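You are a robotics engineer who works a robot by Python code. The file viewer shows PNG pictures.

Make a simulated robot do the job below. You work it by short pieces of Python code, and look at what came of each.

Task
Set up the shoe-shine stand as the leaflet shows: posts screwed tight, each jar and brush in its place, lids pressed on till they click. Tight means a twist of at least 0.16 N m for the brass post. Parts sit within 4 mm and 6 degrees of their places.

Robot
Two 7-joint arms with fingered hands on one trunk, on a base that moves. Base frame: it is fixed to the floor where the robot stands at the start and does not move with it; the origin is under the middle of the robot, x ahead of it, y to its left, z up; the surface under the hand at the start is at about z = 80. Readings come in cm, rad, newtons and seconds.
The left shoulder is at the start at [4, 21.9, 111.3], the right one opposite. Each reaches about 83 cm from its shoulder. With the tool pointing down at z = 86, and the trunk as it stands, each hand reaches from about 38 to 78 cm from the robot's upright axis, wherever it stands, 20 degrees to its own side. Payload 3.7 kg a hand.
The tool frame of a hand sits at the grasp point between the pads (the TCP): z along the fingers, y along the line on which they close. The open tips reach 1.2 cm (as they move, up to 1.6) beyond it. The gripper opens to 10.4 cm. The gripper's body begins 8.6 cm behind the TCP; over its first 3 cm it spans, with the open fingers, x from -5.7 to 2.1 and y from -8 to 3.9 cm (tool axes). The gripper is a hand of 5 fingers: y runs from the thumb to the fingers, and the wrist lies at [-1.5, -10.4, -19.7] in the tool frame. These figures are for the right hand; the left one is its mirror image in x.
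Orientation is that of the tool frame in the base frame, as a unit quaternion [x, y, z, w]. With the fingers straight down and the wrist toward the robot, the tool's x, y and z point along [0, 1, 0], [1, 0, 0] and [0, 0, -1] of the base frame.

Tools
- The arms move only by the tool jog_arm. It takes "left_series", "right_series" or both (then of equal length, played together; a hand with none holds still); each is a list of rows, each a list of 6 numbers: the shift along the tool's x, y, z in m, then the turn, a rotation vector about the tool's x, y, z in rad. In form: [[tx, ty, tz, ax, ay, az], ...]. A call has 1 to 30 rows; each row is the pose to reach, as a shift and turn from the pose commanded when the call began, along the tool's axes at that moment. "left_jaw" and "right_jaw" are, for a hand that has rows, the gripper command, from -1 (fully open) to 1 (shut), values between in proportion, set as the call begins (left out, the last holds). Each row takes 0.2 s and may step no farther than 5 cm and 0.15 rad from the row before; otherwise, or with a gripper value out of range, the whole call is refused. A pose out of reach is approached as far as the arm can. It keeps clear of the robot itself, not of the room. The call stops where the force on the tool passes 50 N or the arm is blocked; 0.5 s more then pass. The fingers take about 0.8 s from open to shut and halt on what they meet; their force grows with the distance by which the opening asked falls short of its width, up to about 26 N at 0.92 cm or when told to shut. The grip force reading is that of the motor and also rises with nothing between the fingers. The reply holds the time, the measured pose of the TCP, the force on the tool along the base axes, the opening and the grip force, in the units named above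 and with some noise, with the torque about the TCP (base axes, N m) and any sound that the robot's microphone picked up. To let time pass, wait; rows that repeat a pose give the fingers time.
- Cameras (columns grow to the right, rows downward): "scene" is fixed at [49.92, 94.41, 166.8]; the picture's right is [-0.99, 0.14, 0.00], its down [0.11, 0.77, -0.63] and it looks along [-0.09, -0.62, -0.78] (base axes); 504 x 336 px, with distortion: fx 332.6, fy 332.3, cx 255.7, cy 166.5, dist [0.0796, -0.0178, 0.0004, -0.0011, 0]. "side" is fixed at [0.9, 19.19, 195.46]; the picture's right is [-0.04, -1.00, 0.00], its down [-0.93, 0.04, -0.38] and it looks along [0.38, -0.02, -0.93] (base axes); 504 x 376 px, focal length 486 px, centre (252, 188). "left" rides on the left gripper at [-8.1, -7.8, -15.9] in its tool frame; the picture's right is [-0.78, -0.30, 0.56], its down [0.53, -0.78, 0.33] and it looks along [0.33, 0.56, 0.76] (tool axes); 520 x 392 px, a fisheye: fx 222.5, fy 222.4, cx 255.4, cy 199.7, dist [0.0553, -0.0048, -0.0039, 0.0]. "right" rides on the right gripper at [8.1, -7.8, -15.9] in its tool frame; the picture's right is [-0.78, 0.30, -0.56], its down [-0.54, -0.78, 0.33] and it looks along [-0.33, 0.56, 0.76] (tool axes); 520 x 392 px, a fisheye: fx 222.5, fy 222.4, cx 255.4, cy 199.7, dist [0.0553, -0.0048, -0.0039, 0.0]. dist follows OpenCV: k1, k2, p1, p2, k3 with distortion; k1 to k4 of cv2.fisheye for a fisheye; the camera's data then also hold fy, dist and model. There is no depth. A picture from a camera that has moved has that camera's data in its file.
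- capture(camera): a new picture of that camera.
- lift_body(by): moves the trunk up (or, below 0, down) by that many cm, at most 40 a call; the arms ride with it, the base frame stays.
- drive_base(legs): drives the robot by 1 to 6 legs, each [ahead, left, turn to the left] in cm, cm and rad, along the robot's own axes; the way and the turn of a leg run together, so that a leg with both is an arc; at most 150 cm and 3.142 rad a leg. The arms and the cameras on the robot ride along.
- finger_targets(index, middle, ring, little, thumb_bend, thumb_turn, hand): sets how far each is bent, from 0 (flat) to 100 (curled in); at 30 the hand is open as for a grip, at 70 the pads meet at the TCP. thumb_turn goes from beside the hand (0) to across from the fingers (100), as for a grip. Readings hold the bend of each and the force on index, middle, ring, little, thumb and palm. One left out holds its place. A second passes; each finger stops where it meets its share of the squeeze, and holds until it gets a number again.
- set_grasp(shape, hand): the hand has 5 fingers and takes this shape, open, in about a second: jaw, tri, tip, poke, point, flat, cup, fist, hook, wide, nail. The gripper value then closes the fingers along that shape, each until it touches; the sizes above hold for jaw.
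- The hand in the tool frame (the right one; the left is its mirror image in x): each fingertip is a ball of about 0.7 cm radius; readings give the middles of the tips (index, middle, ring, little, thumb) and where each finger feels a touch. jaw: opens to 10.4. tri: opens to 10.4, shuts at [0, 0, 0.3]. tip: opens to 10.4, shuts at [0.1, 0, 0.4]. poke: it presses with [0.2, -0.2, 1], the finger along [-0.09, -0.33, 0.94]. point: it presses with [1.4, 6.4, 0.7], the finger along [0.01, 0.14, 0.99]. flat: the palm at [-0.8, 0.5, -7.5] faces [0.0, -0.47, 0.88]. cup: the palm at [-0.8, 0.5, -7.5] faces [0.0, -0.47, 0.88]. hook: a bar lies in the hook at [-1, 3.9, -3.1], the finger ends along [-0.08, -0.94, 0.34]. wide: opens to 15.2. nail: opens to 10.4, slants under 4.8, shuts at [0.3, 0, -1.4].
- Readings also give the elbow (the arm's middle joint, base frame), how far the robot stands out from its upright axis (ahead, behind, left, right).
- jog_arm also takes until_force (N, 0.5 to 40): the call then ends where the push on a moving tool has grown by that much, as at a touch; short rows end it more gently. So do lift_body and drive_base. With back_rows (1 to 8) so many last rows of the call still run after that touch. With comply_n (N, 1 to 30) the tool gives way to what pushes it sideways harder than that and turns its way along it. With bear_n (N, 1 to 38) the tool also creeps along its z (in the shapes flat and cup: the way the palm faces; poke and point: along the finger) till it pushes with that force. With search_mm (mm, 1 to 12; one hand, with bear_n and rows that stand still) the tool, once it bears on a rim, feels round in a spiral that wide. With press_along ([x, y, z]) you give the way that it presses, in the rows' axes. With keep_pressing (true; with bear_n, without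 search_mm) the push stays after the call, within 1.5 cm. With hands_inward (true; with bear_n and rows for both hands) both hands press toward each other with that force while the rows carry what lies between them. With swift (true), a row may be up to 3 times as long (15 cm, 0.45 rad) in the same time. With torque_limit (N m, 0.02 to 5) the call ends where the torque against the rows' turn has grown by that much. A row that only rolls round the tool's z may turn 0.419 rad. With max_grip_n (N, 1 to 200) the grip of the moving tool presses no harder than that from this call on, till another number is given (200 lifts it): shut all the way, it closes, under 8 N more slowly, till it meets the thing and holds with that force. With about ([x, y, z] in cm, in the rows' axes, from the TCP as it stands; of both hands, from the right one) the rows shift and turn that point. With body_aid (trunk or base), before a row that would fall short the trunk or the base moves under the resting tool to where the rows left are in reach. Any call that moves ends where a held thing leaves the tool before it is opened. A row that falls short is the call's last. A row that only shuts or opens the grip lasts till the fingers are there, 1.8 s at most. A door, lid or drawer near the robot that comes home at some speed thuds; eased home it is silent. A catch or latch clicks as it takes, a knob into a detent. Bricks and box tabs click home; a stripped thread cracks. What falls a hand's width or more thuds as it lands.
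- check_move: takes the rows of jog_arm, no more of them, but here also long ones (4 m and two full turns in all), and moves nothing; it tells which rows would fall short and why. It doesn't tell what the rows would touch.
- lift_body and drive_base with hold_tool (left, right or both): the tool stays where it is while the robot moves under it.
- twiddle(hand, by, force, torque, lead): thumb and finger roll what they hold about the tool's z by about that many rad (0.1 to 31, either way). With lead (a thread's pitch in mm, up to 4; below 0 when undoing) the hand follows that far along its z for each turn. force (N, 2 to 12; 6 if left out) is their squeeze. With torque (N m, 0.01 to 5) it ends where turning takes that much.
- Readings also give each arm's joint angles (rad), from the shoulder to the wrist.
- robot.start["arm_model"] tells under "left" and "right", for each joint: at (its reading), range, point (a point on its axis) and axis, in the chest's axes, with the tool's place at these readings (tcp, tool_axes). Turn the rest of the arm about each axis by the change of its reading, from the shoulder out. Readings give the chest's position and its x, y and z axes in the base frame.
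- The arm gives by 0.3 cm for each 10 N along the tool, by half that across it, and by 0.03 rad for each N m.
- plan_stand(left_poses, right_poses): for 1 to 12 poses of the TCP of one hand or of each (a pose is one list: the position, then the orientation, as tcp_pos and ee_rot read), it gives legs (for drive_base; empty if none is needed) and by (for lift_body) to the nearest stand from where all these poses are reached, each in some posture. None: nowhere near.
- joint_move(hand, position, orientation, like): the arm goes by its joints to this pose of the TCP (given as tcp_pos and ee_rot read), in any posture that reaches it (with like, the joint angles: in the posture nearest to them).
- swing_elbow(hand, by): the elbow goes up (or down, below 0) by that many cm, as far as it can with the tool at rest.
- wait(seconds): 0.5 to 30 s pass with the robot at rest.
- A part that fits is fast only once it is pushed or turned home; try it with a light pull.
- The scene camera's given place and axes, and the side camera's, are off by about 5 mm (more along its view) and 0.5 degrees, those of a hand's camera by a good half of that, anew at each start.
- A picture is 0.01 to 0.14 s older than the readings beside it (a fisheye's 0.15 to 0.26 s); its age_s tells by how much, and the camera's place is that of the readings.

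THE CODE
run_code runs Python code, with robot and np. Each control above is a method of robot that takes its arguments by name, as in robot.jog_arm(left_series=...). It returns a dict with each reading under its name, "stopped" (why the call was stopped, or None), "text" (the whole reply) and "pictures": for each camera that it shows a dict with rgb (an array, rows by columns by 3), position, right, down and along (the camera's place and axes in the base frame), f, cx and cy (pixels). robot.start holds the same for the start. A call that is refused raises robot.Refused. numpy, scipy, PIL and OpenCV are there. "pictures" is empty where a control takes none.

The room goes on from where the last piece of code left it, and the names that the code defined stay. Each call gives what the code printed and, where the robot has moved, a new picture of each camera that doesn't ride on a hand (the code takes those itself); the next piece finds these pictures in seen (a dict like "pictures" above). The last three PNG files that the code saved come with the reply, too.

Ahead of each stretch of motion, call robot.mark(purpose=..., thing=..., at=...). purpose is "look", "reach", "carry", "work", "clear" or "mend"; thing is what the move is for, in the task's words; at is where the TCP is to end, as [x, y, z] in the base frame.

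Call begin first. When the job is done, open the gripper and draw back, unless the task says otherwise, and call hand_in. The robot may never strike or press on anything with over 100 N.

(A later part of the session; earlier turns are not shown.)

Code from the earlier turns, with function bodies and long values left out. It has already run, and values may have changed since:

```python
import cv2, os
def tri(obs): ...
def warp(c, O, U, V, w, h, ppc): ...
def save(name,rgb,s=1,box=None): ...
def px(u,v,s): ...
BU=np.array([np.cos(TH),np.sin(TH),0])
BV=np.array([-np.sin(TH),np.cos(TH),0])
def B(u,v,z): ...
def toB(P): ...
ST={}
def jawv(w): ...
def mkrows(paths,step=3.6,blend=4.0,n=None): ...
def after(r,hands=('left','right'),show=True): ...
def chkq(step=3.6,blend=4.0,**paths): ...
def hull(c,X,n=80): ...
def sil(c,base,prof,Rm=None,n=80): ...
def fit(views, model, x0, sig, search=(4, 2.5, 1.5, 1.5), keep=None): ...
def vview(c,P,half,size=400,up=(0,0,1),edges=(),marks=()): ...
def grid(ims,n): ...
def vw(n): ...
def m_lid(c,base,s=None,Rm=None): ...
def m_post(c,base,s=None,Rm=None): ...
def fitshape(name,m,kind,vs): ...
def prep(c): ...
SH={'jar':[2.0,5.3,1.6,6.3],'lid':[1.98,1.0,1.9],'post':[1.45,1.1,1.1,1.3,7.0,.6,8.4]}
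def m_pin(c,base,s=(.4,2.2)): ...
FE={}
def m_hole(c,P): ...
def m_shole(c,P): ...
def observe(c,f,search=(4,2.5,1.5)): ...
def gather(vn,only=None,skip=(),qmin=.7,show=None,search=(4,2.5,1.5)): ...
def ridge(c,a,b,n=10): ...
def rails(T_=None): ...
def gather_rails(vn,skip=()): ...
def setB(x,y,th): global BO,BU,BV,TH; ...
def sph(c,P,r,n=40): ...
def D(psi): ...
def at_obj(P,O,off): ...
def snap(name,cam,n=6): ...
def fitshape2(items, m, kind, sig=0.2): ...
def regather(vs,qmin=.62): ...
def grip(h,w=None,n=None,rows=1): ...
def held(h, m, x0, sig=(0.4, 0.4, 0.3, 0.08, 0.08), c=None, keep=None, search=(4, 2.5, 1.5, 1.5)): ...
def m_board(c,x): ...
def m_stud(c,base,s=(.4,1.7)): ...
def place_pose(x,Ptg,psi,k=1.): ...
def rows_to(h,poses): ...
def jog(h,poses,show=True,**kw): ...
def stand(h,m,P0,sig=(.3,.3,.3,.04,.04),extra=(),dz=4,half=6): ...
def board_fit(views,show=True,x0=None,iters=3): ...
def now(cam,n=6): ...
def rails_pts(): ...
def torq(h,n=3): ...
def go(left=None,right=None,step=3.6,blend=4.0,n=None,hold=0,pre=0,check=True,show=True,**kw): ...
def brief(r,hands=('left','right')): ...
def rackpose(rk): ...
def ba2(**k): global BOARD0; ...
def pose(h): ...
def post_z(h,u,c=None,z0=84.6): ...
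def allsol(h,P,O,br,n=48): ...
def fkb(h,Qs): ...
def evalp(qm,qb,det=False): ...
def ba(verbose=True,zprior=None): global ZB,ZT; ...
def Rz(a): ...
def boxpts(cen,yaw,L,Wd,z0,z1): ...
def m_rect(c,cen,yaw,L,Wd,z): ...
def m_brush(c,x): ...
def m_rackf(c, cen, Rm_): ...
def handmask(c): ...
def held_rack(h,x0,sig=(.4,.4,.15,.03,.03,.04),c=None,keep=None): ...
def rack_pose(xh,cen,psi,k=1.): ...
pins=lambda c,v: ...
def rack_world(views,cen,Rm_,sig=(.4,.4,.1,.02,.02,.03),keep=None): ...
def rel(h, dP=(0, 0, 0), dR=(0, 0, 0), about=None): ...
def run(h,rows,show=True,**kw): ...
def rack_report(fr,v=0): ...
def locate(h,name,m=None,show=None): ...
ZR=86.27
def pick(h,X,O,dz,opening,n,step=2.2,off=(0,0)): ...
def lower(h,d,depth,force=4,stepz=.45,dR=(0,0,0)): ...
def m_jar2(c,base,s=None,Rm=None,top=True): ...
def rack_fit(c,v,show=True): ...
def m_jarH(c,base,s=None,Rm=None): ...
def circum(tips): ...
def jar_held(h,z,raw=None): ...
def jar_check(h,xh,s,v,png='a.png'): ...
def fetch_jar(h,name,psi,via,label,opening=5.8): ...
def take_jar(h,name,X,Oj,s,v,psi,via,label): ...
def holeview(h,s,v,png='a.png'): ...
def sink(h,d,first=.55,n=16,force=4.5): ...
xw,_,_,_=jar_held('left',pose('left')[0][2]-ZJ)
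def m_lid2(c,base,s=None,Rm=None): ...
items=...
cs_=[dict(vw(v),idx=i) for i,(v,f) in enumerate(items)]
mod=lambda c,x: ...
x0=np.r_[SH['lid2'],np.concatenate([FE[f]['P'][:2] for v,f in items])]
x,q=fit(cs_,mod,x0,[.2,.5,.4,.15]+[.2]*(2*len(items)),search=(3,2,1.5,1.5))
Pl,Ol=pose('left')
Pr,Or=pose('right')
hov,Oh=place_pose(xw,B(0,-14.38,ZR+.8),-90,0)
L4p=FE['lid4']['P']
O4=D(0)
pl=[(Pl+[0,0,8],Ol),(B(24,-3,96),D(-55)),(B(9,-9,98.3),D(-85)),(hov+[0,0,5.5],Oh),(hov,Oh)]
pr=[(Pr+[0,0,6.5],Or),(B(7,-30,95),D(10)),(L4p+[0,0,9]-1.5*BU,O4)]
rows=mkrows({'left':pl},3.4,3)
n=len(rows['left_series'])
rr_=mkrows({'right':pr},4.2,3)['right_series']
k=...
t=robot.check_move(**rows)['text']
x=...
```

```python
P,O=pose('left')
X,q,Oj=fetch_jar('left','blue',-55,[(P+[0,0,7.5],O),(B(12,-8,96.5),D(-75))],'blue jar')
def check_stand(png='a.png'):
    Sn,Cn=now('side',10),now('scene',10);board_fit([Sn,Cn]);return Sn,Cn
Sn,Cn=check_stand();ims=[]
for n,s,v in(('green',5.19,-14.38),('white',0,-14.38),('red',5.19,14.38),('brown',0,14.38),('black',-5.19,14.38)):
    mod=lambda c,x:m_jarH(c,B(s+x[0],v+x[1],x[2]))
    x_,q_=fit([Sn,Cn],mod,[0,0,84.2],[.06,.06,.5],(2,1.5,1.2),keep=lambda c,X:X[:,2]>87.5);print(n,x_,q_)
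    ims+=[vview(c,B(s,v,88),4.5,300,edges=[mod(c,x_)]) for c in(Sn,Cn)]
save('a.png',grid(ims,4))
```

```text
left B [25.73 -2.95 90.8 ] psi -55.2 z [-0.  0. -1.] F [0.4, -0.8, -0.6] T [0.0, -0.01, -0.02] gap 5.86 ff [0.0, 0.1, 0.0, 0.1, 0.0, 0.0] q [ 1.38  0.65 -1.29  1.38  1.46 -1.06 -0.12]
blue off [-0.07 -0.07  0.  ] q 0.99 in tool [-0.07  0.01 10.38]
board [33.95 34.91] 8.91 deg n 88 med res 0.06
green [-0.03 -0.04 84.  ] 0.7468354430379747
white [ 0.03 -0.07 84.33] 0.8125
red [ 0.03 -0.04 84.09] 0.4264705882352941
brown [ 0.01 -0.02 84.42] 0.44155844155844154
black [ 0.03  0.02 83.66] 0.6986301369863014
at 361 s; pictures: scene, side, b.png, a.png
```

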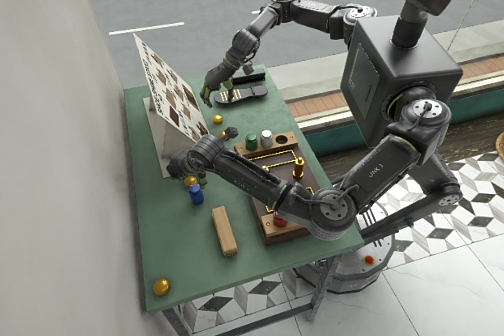

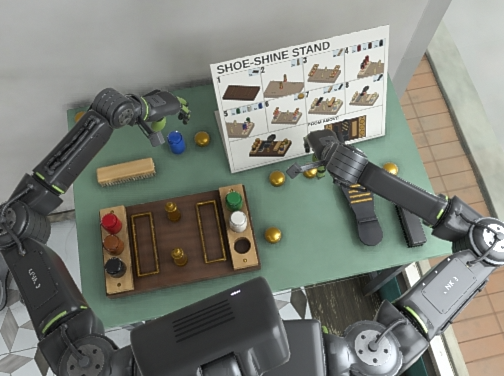

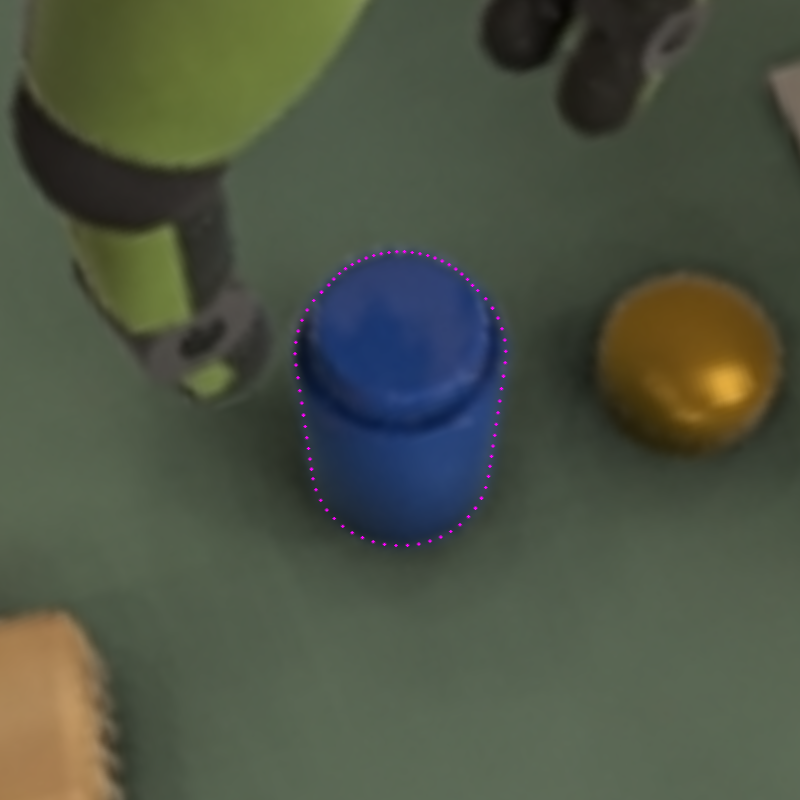

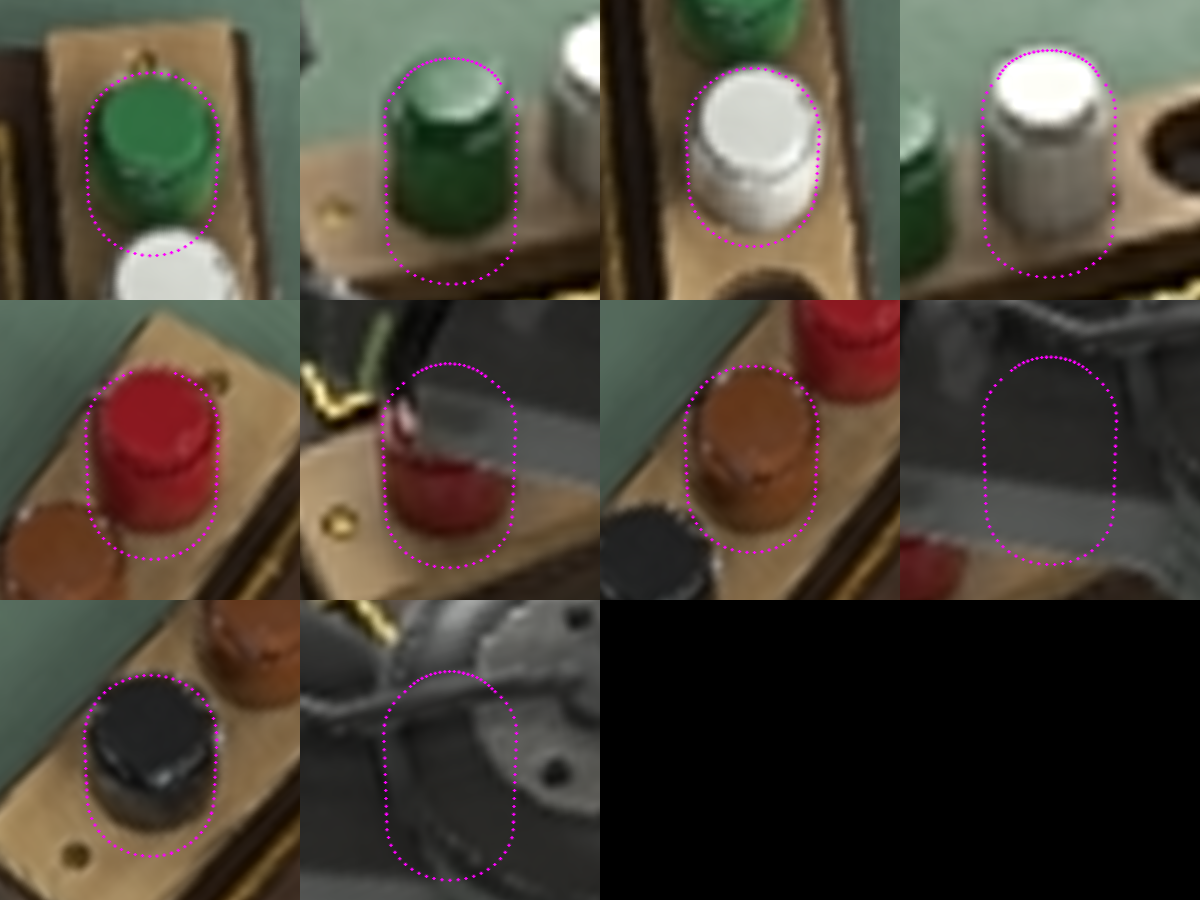

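```python
xh,x,d,fr=take_jar('left','blue',X,Oj,-5.19,-14.38,-90,[9,(B(12,-8,97.5),D(-75)),(B(0,-13.5,97.5),D(-88))],'blue jar to the right rack, near hole')
```

```text
left B [25.81 -3.03 85.16] psi -54.6 z [-0. -0. -1.] F [-0.3, 0.3, -0.3] T [0.0, -0.03, 0.01] gap 5.62 ff [0.0, 0.0, 0.0, 0.1, 0.0, 0.1] q [ 1.27  0.64 -1.31  1.35  1.41 -0.96 -0.14]
 + left_mean force [0.23, 0.02, 0.13]
 + left_touch [[-0.62, 1.72, 0.39], [0.79, 1.72, 0.26], None, None, [-0.16, -2.18, 0.35]]
left B [25.8  -3.05 85.17] psi -54.6 z [-0. -0. -1.] F [-0.6, 0.1, -0.1] T [0.02, 0.01, -0.02] gap 3.28 ff [6.8, 5.8, 0.0, 0.0, 12.9, 0.0] q [ 1.27  0.64 -1.31  1.36  1.41 -0.96 -0.14]
 tips [[-0.95, 2.1, 0.31], [0.97, 2.21, 0.26], [2.49, -0.7, -5.96], [3.59, -0.67, -6.72], [-0.03, -2.56, 0.32]] grip 13.6
held [ 0.08 -0.05  4.93] tilt deg [0.29 0.55] q 0.79
  by fingertips [ 0.14 -0.15]
 + left_mean force [-0.22, -0.27, -0.89]
 + left_touch [[-0.58, 1.73, 0.45], [0.74, 1.75, 0.28], None, None, [0.0, -2.05, 0.26]]
left B [ -5.48 -14.21  91.77] psi -90.3 z [ 0. -0. -1.] F [-0.4, 0.1, -1.2] T [0.0, 0.03, -0.02] gap 3.26 ff [6.5, 5.9, 0.1, 0.0, 12.6, 0.0] q [ 1.37  0.57 -1.37  2.26  1.32 -1.12  0.27]
held [ 0.1  -0.08  4.93] tilt deg [0.64 0.51] q 0.70
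  by fingertips [ 0.14 -0.15]
rack off [-0.17 -0.1   0.  ] -0.05 deg q 0.45
to hole (u,v,z) [-0.01 -0.17 -0.57] axis [-0.01 -0.01  1.  ]
at 368 s; pictures: scene, side, a.png
```

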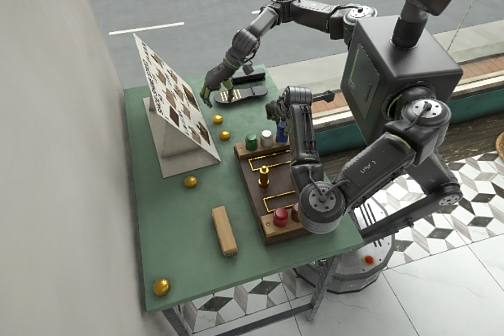

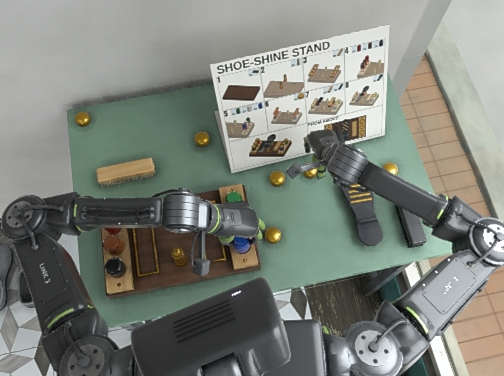

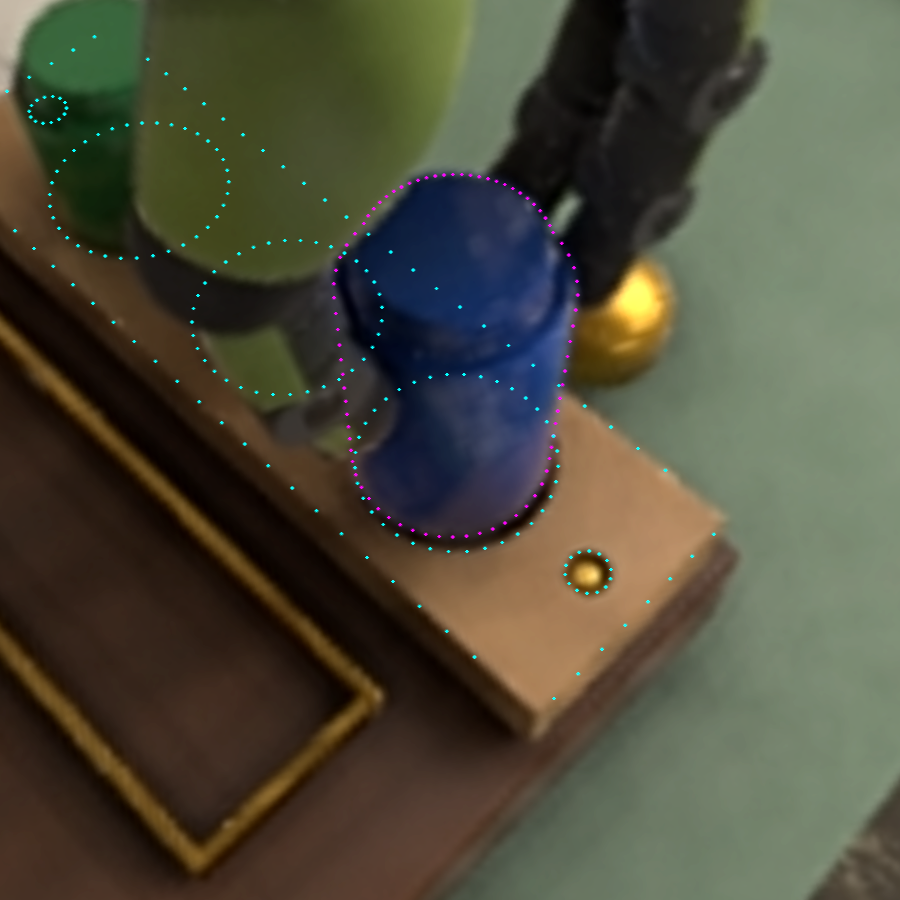

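```python
robot.mark(purpose='carry',thing='blue jar into the near hole',at=(pose('left')[0]-[0,0,2.6]).tolist())
r=sink('left',-0.06*BU-0.10*BV,first=.35,n=17);print(pose('left')[0][2]-xh[2])
holeview('left',-5.19,-14.38)
```

```text
+ left_mean force [0.24, 0.0, 0.04]
 + left_touch [[-0.66, 1.67, 0.41], [0.71, 1.78, 0.26], None, None, [-0.13, -2.09, 0.37]]
left B [ -5.36 -14.45  89.03] psi -90.4 z [ 0. -0. -1.] F [0.2, 0.7, 4.9] T [-0.04, 0.01, -0.04] gap 3.19 ff [7.7, 6.6, 0.0, 0.0, 14.3, 0.1] q [ 1.31  0.57 -1.42  2.25  1.24 -1.08  0.25]
 went down 2.76
84.08017681320351
at 372 s; pictures: scene, side, a.png
```

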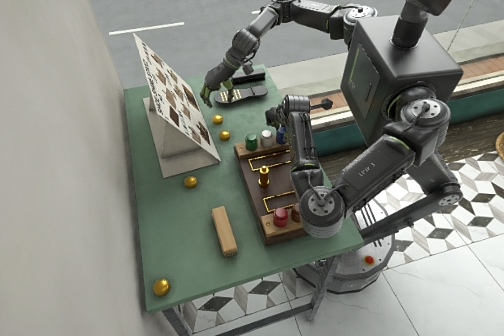

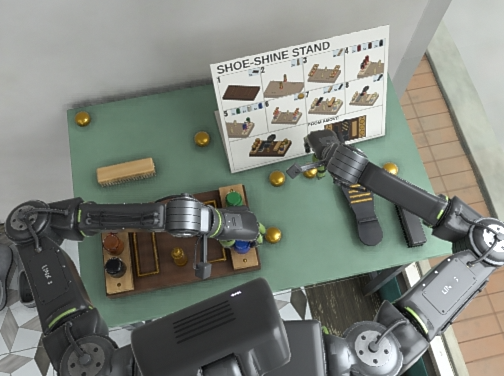

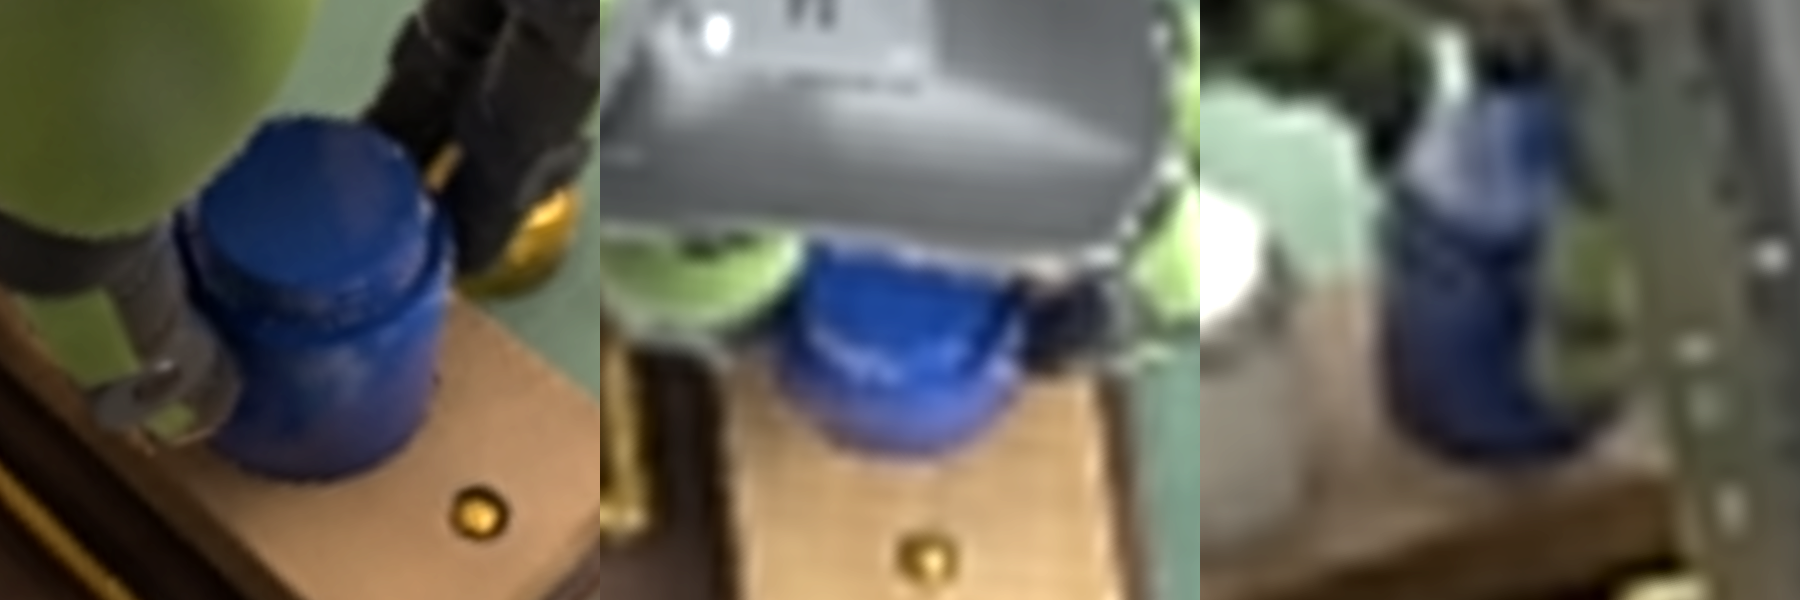

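```python
def strip(c,z,u0,u1,v0,v1,ppc):
    im=warp(c,B(u1,v1,z),-BV,-BU,v1-v0,u1-u0,ppc).astype(np.uint8).copy()
    for u in range(int(np.ceil(u0/2)*2),int(u1),2):
        y=int(round((u1-u)*ppc));cv2.line(im,(0,y),(25,y),(255,255,0),1);cv2.putText(im,str(u),(28,y+4),0,.4,(255,255,0),1)
        cv2.line(im,(im.shape[1]//2,y),(im.shape[1]//2+10,y),(255,255,0),1)
    return im
a=[strip(vw('S9'),0,34,60,45,85,16),strip(vw('L2'),0,34,60,45,85,16)]
b=[strip(vw('L7'),80.3,36,52,-12,28,16),strip(vw('L2'),80.3,36,52,-12,28,16)]
save('a.png',np.vstack([np.hstack(a),np.hstack(b)]))
# side outline of the right hand (tri, open 5.6), seen by the scene camera, drawn in its own y-z plane
P,O=pose('right');Cn=now('scene',12);ppc=40
im=warp(Cn,P+O@[.9,8,-14],-O[:,1],O[:,2],16,17,ppc).astype(np.uint8).copy()
for y in range(-7,8):
    for z in range(-12,3,2): cv2.circle(im,(int((8-y)*ppc),int((z+14)*ppc)),1,(255,255,0) if y else (255,0,0),-1)
    cv2.putText(im,str(y),(int((8-y)*ppc)-5,14),0,.4,(255,255,0),1)
save('b.png',im)
```

```text
at 372 s; pictures: a.png, b.png
```

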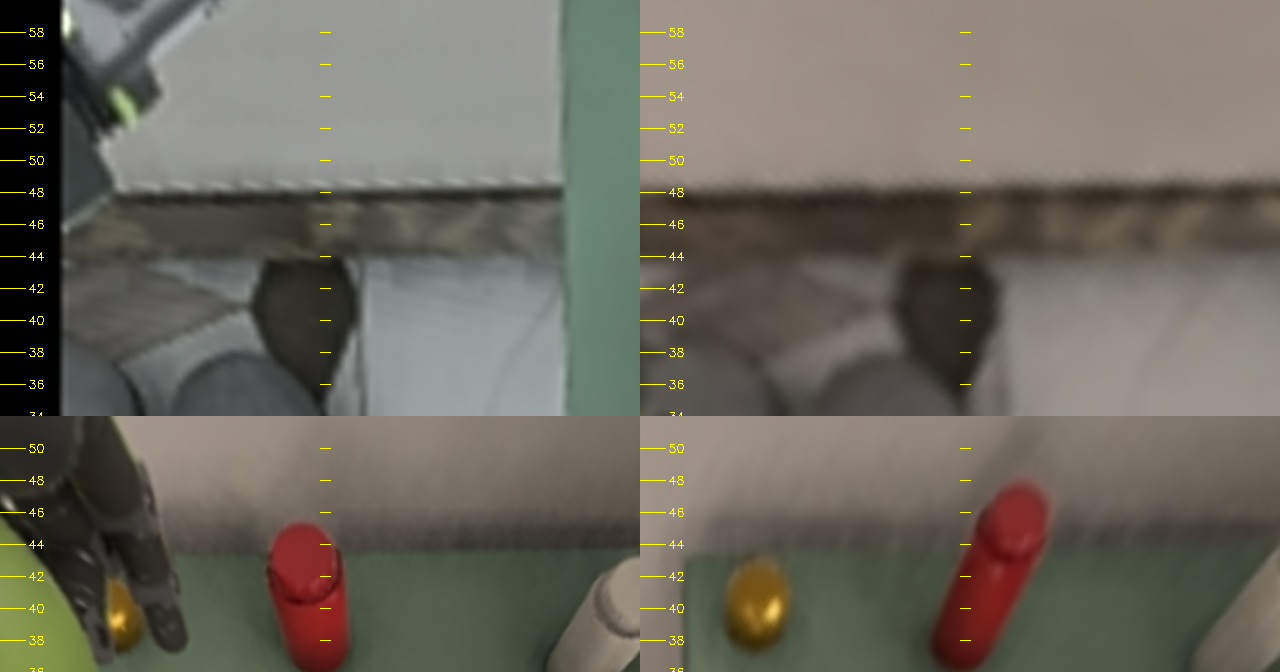

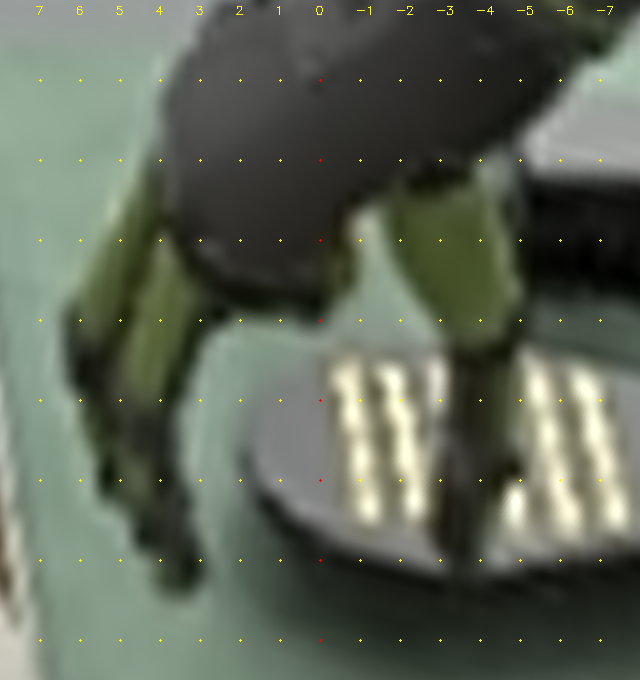

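```python
print({k:(np.round(toB(v['P']),2)) for k,v in FE.items()})
print(FE['lid4'])
save('a.png',now('side')['rgb'],2);save('b.png',now('scene')['rgb'],2)
```

```text
{'red': array([37.65,  8.09, 80.45]), 'white': array([36.04, -8.13, 80.45]), 'blue': array([25.78, -2.96, 80.45]), 'brown': array([18.65, -3.95, 80.45]), 'green': array([  5.28, -25.29,  80.45]), 'black': array([ -9.19, -24.21,  80.45]), 'lid1': array([39.12, 20.96, 80.45]), 'lid2': array([26.81, -9.62, 80.45]), 'lid3': array([ 11.73, -26.69,  80.45]), 'lid4': array([ 12.32, -35.46,  80.45]), 'lid5': array([ -2.75, -22.44,  80.45]), 'lid6': array([  8.21, -55.55,  80.45]), 'post1': array([ 18.78, -11.02,  80.45]), 'post2': array([ 20.32, -61.45,  80.45]), 'pinFL': array([ 8.69, 14.6 , 83.5 ]), 'pinFR': array([  9.04, -14.32,  83.5 ]), 'pinNL': array([-8.95, 14.35, 83.5 ]), 'pinNR': array([ -8.65, -14.61,  83.5 ]), 'studF': array([ 5.58,  0.05, 83.5 ]), 'studN': array([-5.55, -0.11, 83.5 ]), 'rk1_0': array([28.41,  4.2 , 82.3 ]), 'rk1_1': array([28.56,  7.82, 82.3 ]), 'rk1_2': array([28.77, 13.  , 82.3 ]), 'rk1_3': array([28.97, 18.19, 82.3 ]), 'rk1_4': array([29.09, 21.74, 82.3 ]), 'rk2_0': array([-11.56, -33.78,  82.3 ]), 'rk2_1': array([ -7.98, -33.54,  82.3 ]), 'rk2_2': array([ -2.8 , -33.19,  82.3 ]), 'rk2_3': array([  2.39, -32.84,  82.3 ]), 'rk2_4': array([  5.96, -32.61,  82.3 ])}
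{'m': <function m_lid at 0x7f9d61259940>, 'P': array([51.62,  1.79, 80.45]), 'dz': 0.8}
at 372 s; pictures: a.png, b.png
```

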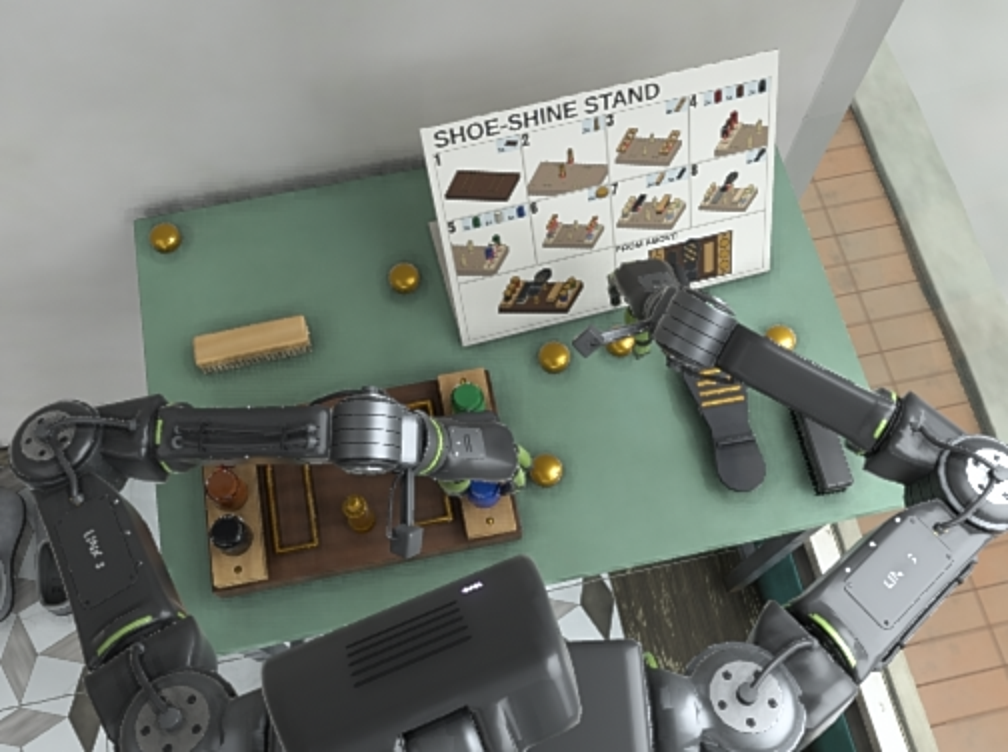

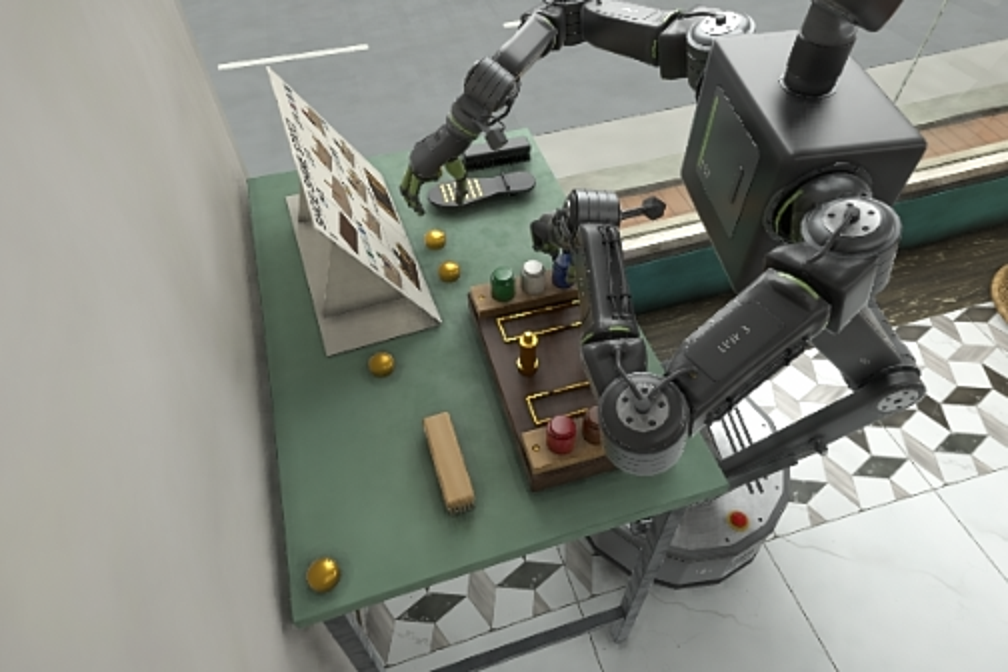

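```python
for k in range(1,7): FE['lid%d'%k]['m']=m_lid2
X4,q=locate('right','lid4',show='a.png');print(toB(X4))
X4b,q=locate('right','lid4');print(toB(X4b))
save('b.png',now('right')['rgb'],2)
print(pose('right'),toB(pose('right')[0]));print(ST['right_fingertips'],ST['right_finger_gap'])
```

```text
lid4 off [-0.14  0.09  0.  ] q 0.85 in tool [-0.07  1.5   8.69]
[ 12.2  -35.35  80.45]
lid4 off [-0.14  0.09  0.  ] q 0.85 in tool [-0.07  1.5   8.69]
[ 12.19 -35.35  80.45]
(array([50.03,  1.65, 89.09]), array([[-0.16,  0.99, -0.01],
       [ 0.99,  0.16, -0.  ],
       [-0.  , -0.01, -1.  ]])) [ 10.73 -35.35  89.09]
[[0.89, 3.46, 0.37], [-0.91, 3.63, 0.39], [-2.47, -0.71, -5.53], [-3.53, -0.75, -6.11], [-0.12, -3.59, 0.26]] 5.64
at 372 s; pictures: a.png, b.png
```

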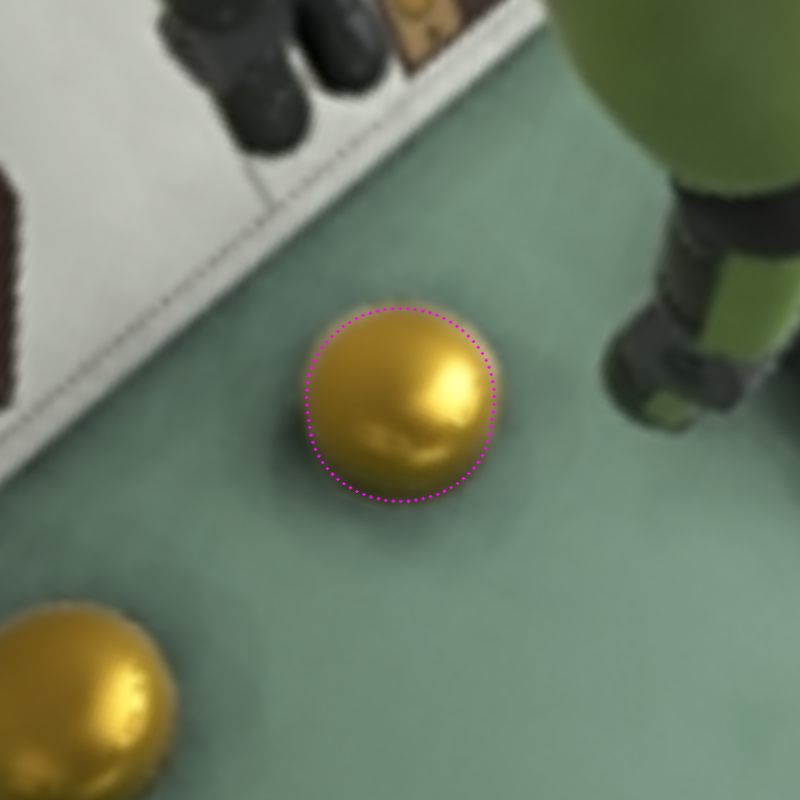

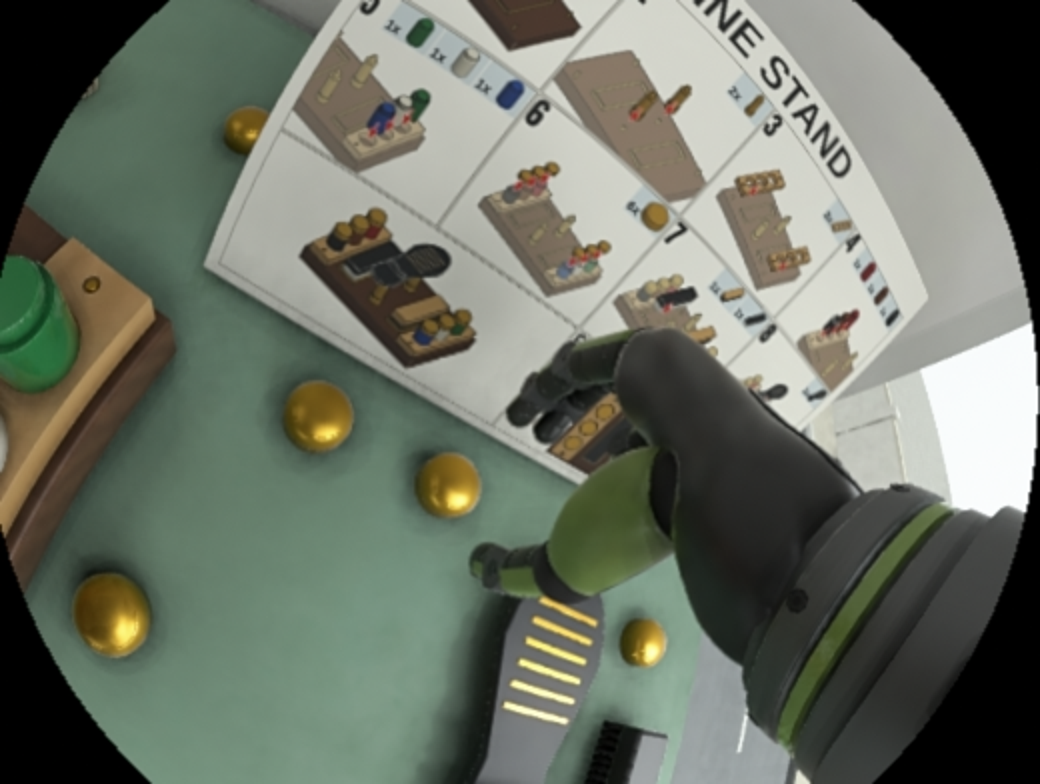

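```python
SH['lid2']=[1.94,1.15,2.25,.97]
X4,q=locate('right','lid4')
robot.mark(purpose='clear',thing='blue jar',at=pose('left')[0].tolist())
grip('left',5.8)
ZL=81.5
g4=np.r_[X4[:2],ZL]-D(0)@[0,.06,0]
pl=toB(pose('left')[0])
Lp=[(B(pl[0],pl[1],97.5),D(-90)),(B(17,-10.5,98),D(-15)),(B(25.8,-9.6,88),D(0))]
Rp=[(np.r_[g4[:2],85],D(0)),(g4,D(0))]
print(chkq(left=Lp,right=Rp))
robot.mark(purpose='reach',thing='lids',at=Lp[-1][0].tolist())
r=go(left=Lp,right=Rp,hold=1,right_jaw=jawv(5.2),left_jaw=jawv(5.2))
X2,q=locate('left','lid2',show='a.png');print(toB(X2))
X4c,q=locate('right','lid4',show='b.png')
```

```text
lid4 off [-0.17  0.12  0.  ] q 0.79 in tool [-0.03  1.48  8.69]
 + left_mean force [-0.12, 0.04, 0.22]
left B [ -5.36 -14.5   89.07] psi -90.3 z [ 0. -0. -1.] F [-0.4, -0.1, 0.3] T [-0.02, -0.03, -0.04] gap 5.82 ff [0.0, 0.1, 0.0, 0.0, 0.0, 0.0] q [ 1.31  0.57 -1.42  2.25  1.24 -1.09  0.26]
 tips [[-0.94, 3.62, 0.39], [0.74, 3.63, 0.45], [2.59, -0.74, -5.69], [3.68, -0.77, -6.28], [-0.01, -3.7, 0.28]] grip 0.1
every row is in reach
left B [25.66 -9.3  87.66] psi -0.2 z [-0.  0. -1.] F [0.1, -0.4, -0.2] T [0.01, 0.02, -0.03] gap 5.16 ff [0.1, 0.0, 0.1, 0.1, 0.0, 0.1] q [ 1.41  0.38 -1.46  1.45  0.8  -1.38  1.26]
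right B [ 12.31 -35.43  81.6 ] psi -0.2 z [-0.  0. -1.] F [-0.4, -0.3, 0.3] T [0.01, -0.02, 0.02] gap 5.2 ff [0.0, 0.0, 0.1, 0.1, 0.1, 0.0] q [ 1.18  0.93 -1.41  1.91 -2.36  1.08 -2.17]
lid2 off [-0.16 -0.19  0.  ] q 0.44 in tool [-0.43  0.94  7.02]
[26.63 -9.79 80.45]
lid4 off [-0.09  0.17  0.  ] q 0.65 in tool [-0.09 -0.08  1.14]
at 378 s; pictures: scene, side, a.png, b.png
```

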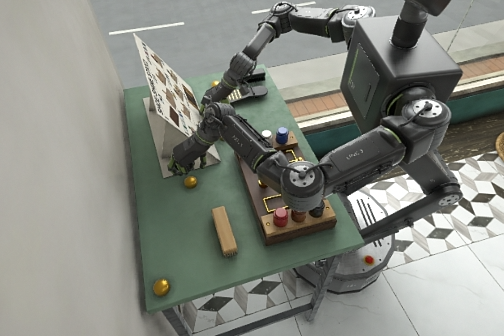

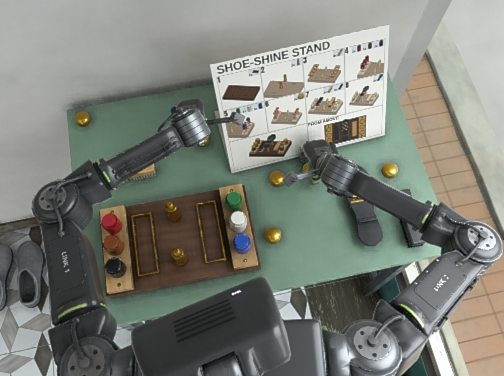

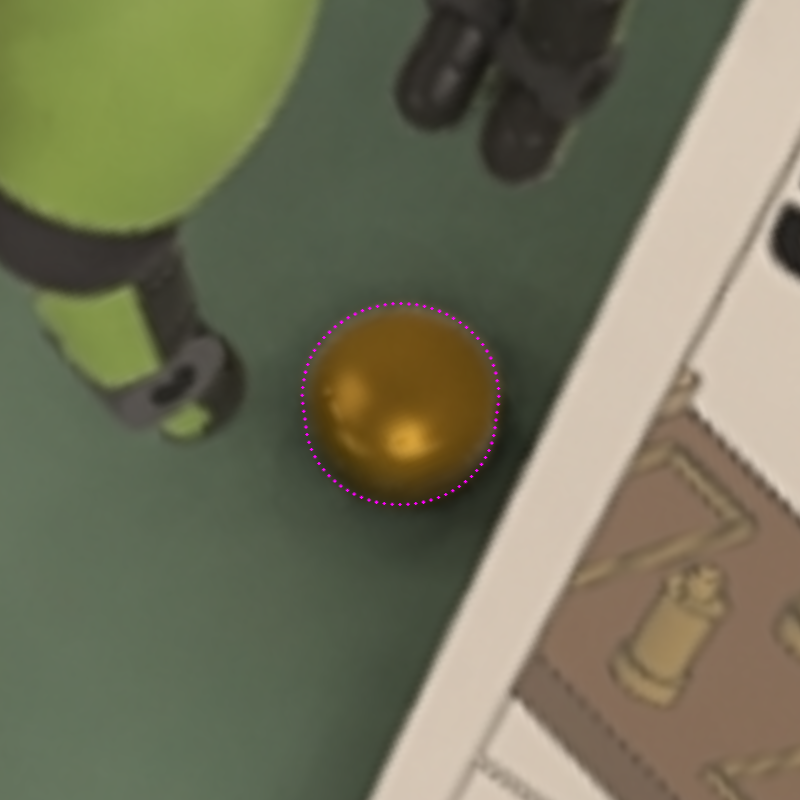

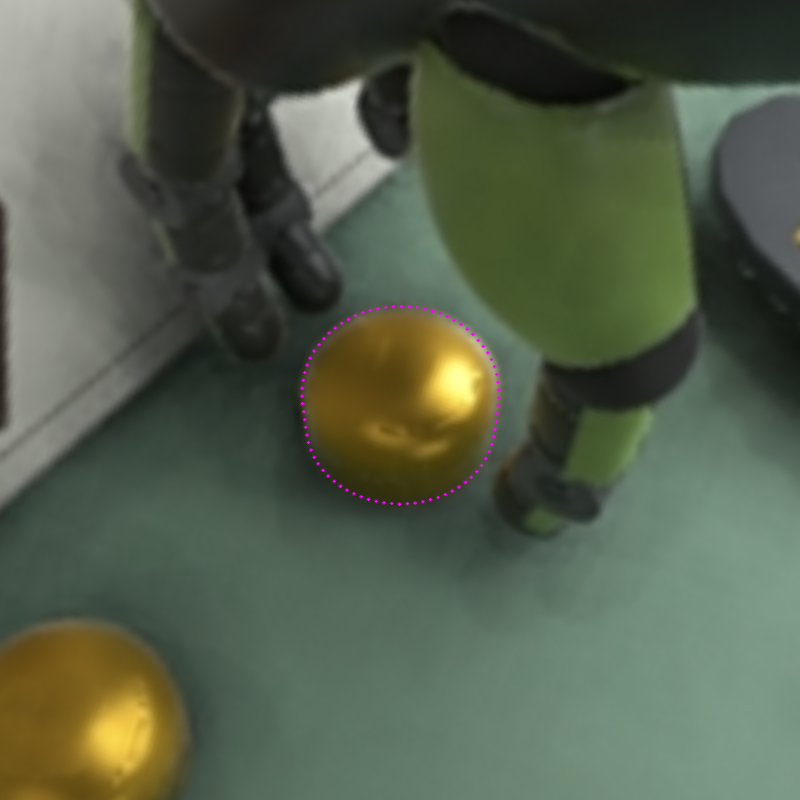

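```python
g2=np.r_[(X2[:2]*.7+FE['lid2']['P'][:2]*.3),ZL]-D(0)@[0,.06,0]
robot.mark(purpose='reach',thing='lids',at=g2.tolist())
r=go(left=[(np.r_[g2[:2],85],D(0)),(g2,D(0))],step=2.2,blend=1.5)
r=robot.jog_arm(left_series=[[0]*6],right_series=[[0]*6],left_jaw=1,right_jaw=1,max_grip_n=24);after(r)
for h in('left','right'): print(h,r[h+'_fingertips'],r[h+'_grip_force'],circum(r[h+'_fingertips']))
XH={}
for h,f in(('left','a.png'),('right','b.png')):
    P,O=pose(h);x,cc,E,fr=held(h,m_lid2,[0,.06,1.2,0,0],sig=(.3,.3,.15,.02,.02));XH[h]=x
    save(f,np.clip(vview(cc,fr[0]+[0,0,1],5,800,edges=[E])*1.3,0,255))
```

```text
left B [26.76 -9.73 81.64] psi 0.4 z [ 0.01  0.   -1.  ] F [-0.1, -0.9, -0.2] T [0.0, 0.03, 0.01] gap 5.16 ff [0.0, 0.0, 0.0, 0.0, 0.0, 0.0] q [ 1.32  0.34 -1.51  1.34  0.72 -1.26  1.29]
 + left_mean force [0.19, 0.03, 0.08]
 + left_touch [[-0.52, 1.63, 0.35], [0.77, 1.79, 0.36], None, None, [0.13, -2.04, 0.29]]
 + right_mean force [0.25, 0.09, 0.13]
 + right_touch [[0.69, 1.7, 0.41], [-0.72, 1.86, 0.29], None, None, [-0.12, -1.9, 0.27]]
left B [26.7  -9.84 81.83] psi 0.4 z [ 0.01  0.   -1.  ] F [-0.5, 0.3, 0.4] T [-0.02, 0.02, 0.0] gap 3.12 ff [4.7, 5.7, 0.0, 0.0, 10.2, 0.0] q [ 1.32  0.34 -1.51  1.34  0.72 -1.26  1.29]
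right B [ 12.17 -35.42  81.61] psi -0.2 z [-0.  0. -1.] F [0.2, 0.2, 0.0] T [0.01, -0.04, -0.01] gap 3.27 ff [6.0, 5.2, 0.0, 0.0, 10.9, 0.1] q [ 1.17  0.93 -1.41  1.91 -2.37  1.07 -2.17]
left [[-0.9, 2.07, 0.39], [0.93, 2.25, 0.42], [2.49, -0.72, -5.65], [3.52, -0.71, -6.29], [0.07, -2.49, 0.27]] 15.4 [ 0.23 -0.11]
right [[0.85, 2.13, 0.41], [-0.81, 2.31, 0.31], [-2.51, -0.68, -5.68], [-3.63, -0.81, -6.24], [0.01, -2.44, 0.4]] 24.2 [-0.22 -0.07]
held [-0.09 -0.19  1.31] tilt deg [ 0.14 -0.02] q 0.42
held [-0.15 -0.12  1.44] tilt deg [0.1  0.24] q 0.70
at 381 s; pictures: scene, side, a.png, b.png
```

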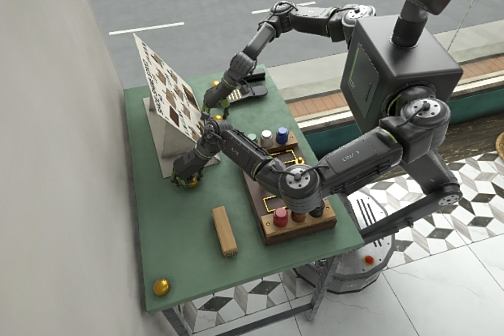

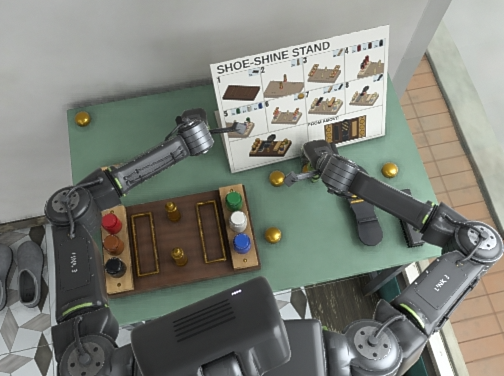

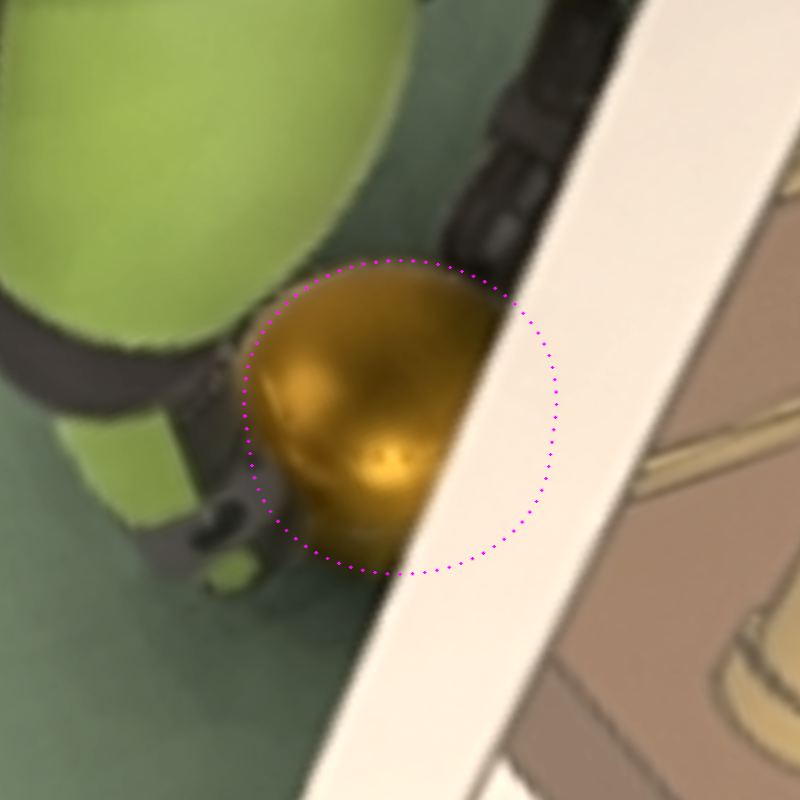

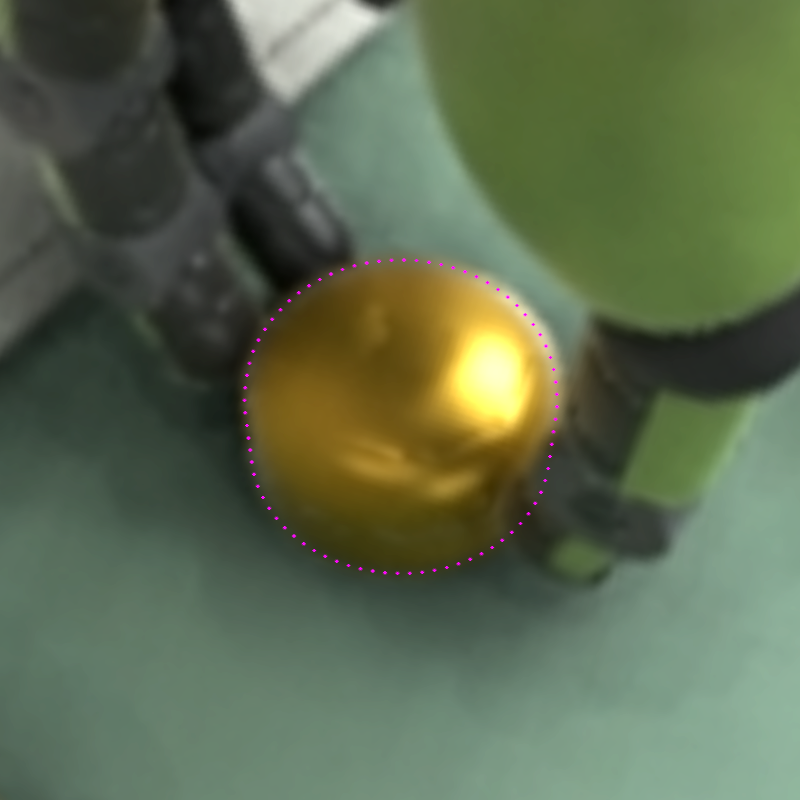

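```python
XH['left']=np.array([.1,-.1,1.42,0,0]);XH['right']=np.array([-.15,-.1,1.38,0,0])
ZJT=90.65
def lidpose(h,s,v,psi,gap=1.3): return place_pose(XH[h],B(s,v,ZJT+gap),psi,0.)
PL,OL=lidpose('left',5.19,14.38,-90);PR,OR=lidpose('right',-5.19,-14.38,55)
pl=toB(pose('left')[0]);pr=toB(pose('right')[0])
Lp=[(B(pl[0],pl[1],91),D(0)),(PL+[0,0,4.5],OL),(PL,OL)]
Rp=[(B(pr[0]-.3,pr[1],91),D(0)),(PR+[0,0,4.5],OR),(PR,OR)]
print(chkq(left=Lp,right=Rp))
robot.mark(purpose='carry',thing='lids',at=PR.tolist())
r=go(left=Lp,right=Rp,hold=2,blend=3.5)
cl=now('left');cr=now('right')
save('a.png',np.clip(np.hstack([vview(cl,B(5.19,14.38,90.5),7,700,edges=[m_jarH(cl,B(5.19,14.38,84.22))]),vview(cr,B(-5.19,-14.38,90.5),7,700,edges=[m_jarH(cr,B(-5.19,-14.38,84.22))])])*1.3,0,255))
```

```text
every row is in reach
 + left_mean force [-0.34, -0.14, -0.24]
 + left_touch [[-0.64, 1.57, 0.37], [0.83, 1.87, 0.42], None, None, [0.04, -2.0, 0.37]]
 + right_mean force [-0.06, -0.17, -0.31]
 + right_touch [[0.74, 1.78, 0.36], [-0.61, 1.85, 0.26], None, None, [0.05, -1.91, 0.36]]
left B [ 5.1  14.35 93.24] psi -90.2 z [-0. -0. -1.] F [0.5, 0.4, 0.5] T [0.01, 0.0, -0.02] gap 2.93 ff [6.8, 8.3, 0.0, 0.0, 13.6, 0.1] q [ 1.29  1.4  -1.21  1.99  2.05 -1.24 -0.89]
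right B [ -5.21 -14.19  93.21] psi 55.1 z [ 0. -0. -1.] F [-0.5, 0.6, -0.2] T [-0.01, -0.03, -0.02] gap 2.95 ff [13.1, 10.9, 0.1, 0.1, 22.8, 0.0] q [ 1.4   0.71 -1.33  2.42 -1.93  1.21 -2.53]
at 386 s; pictures: scene, side, a.png
```

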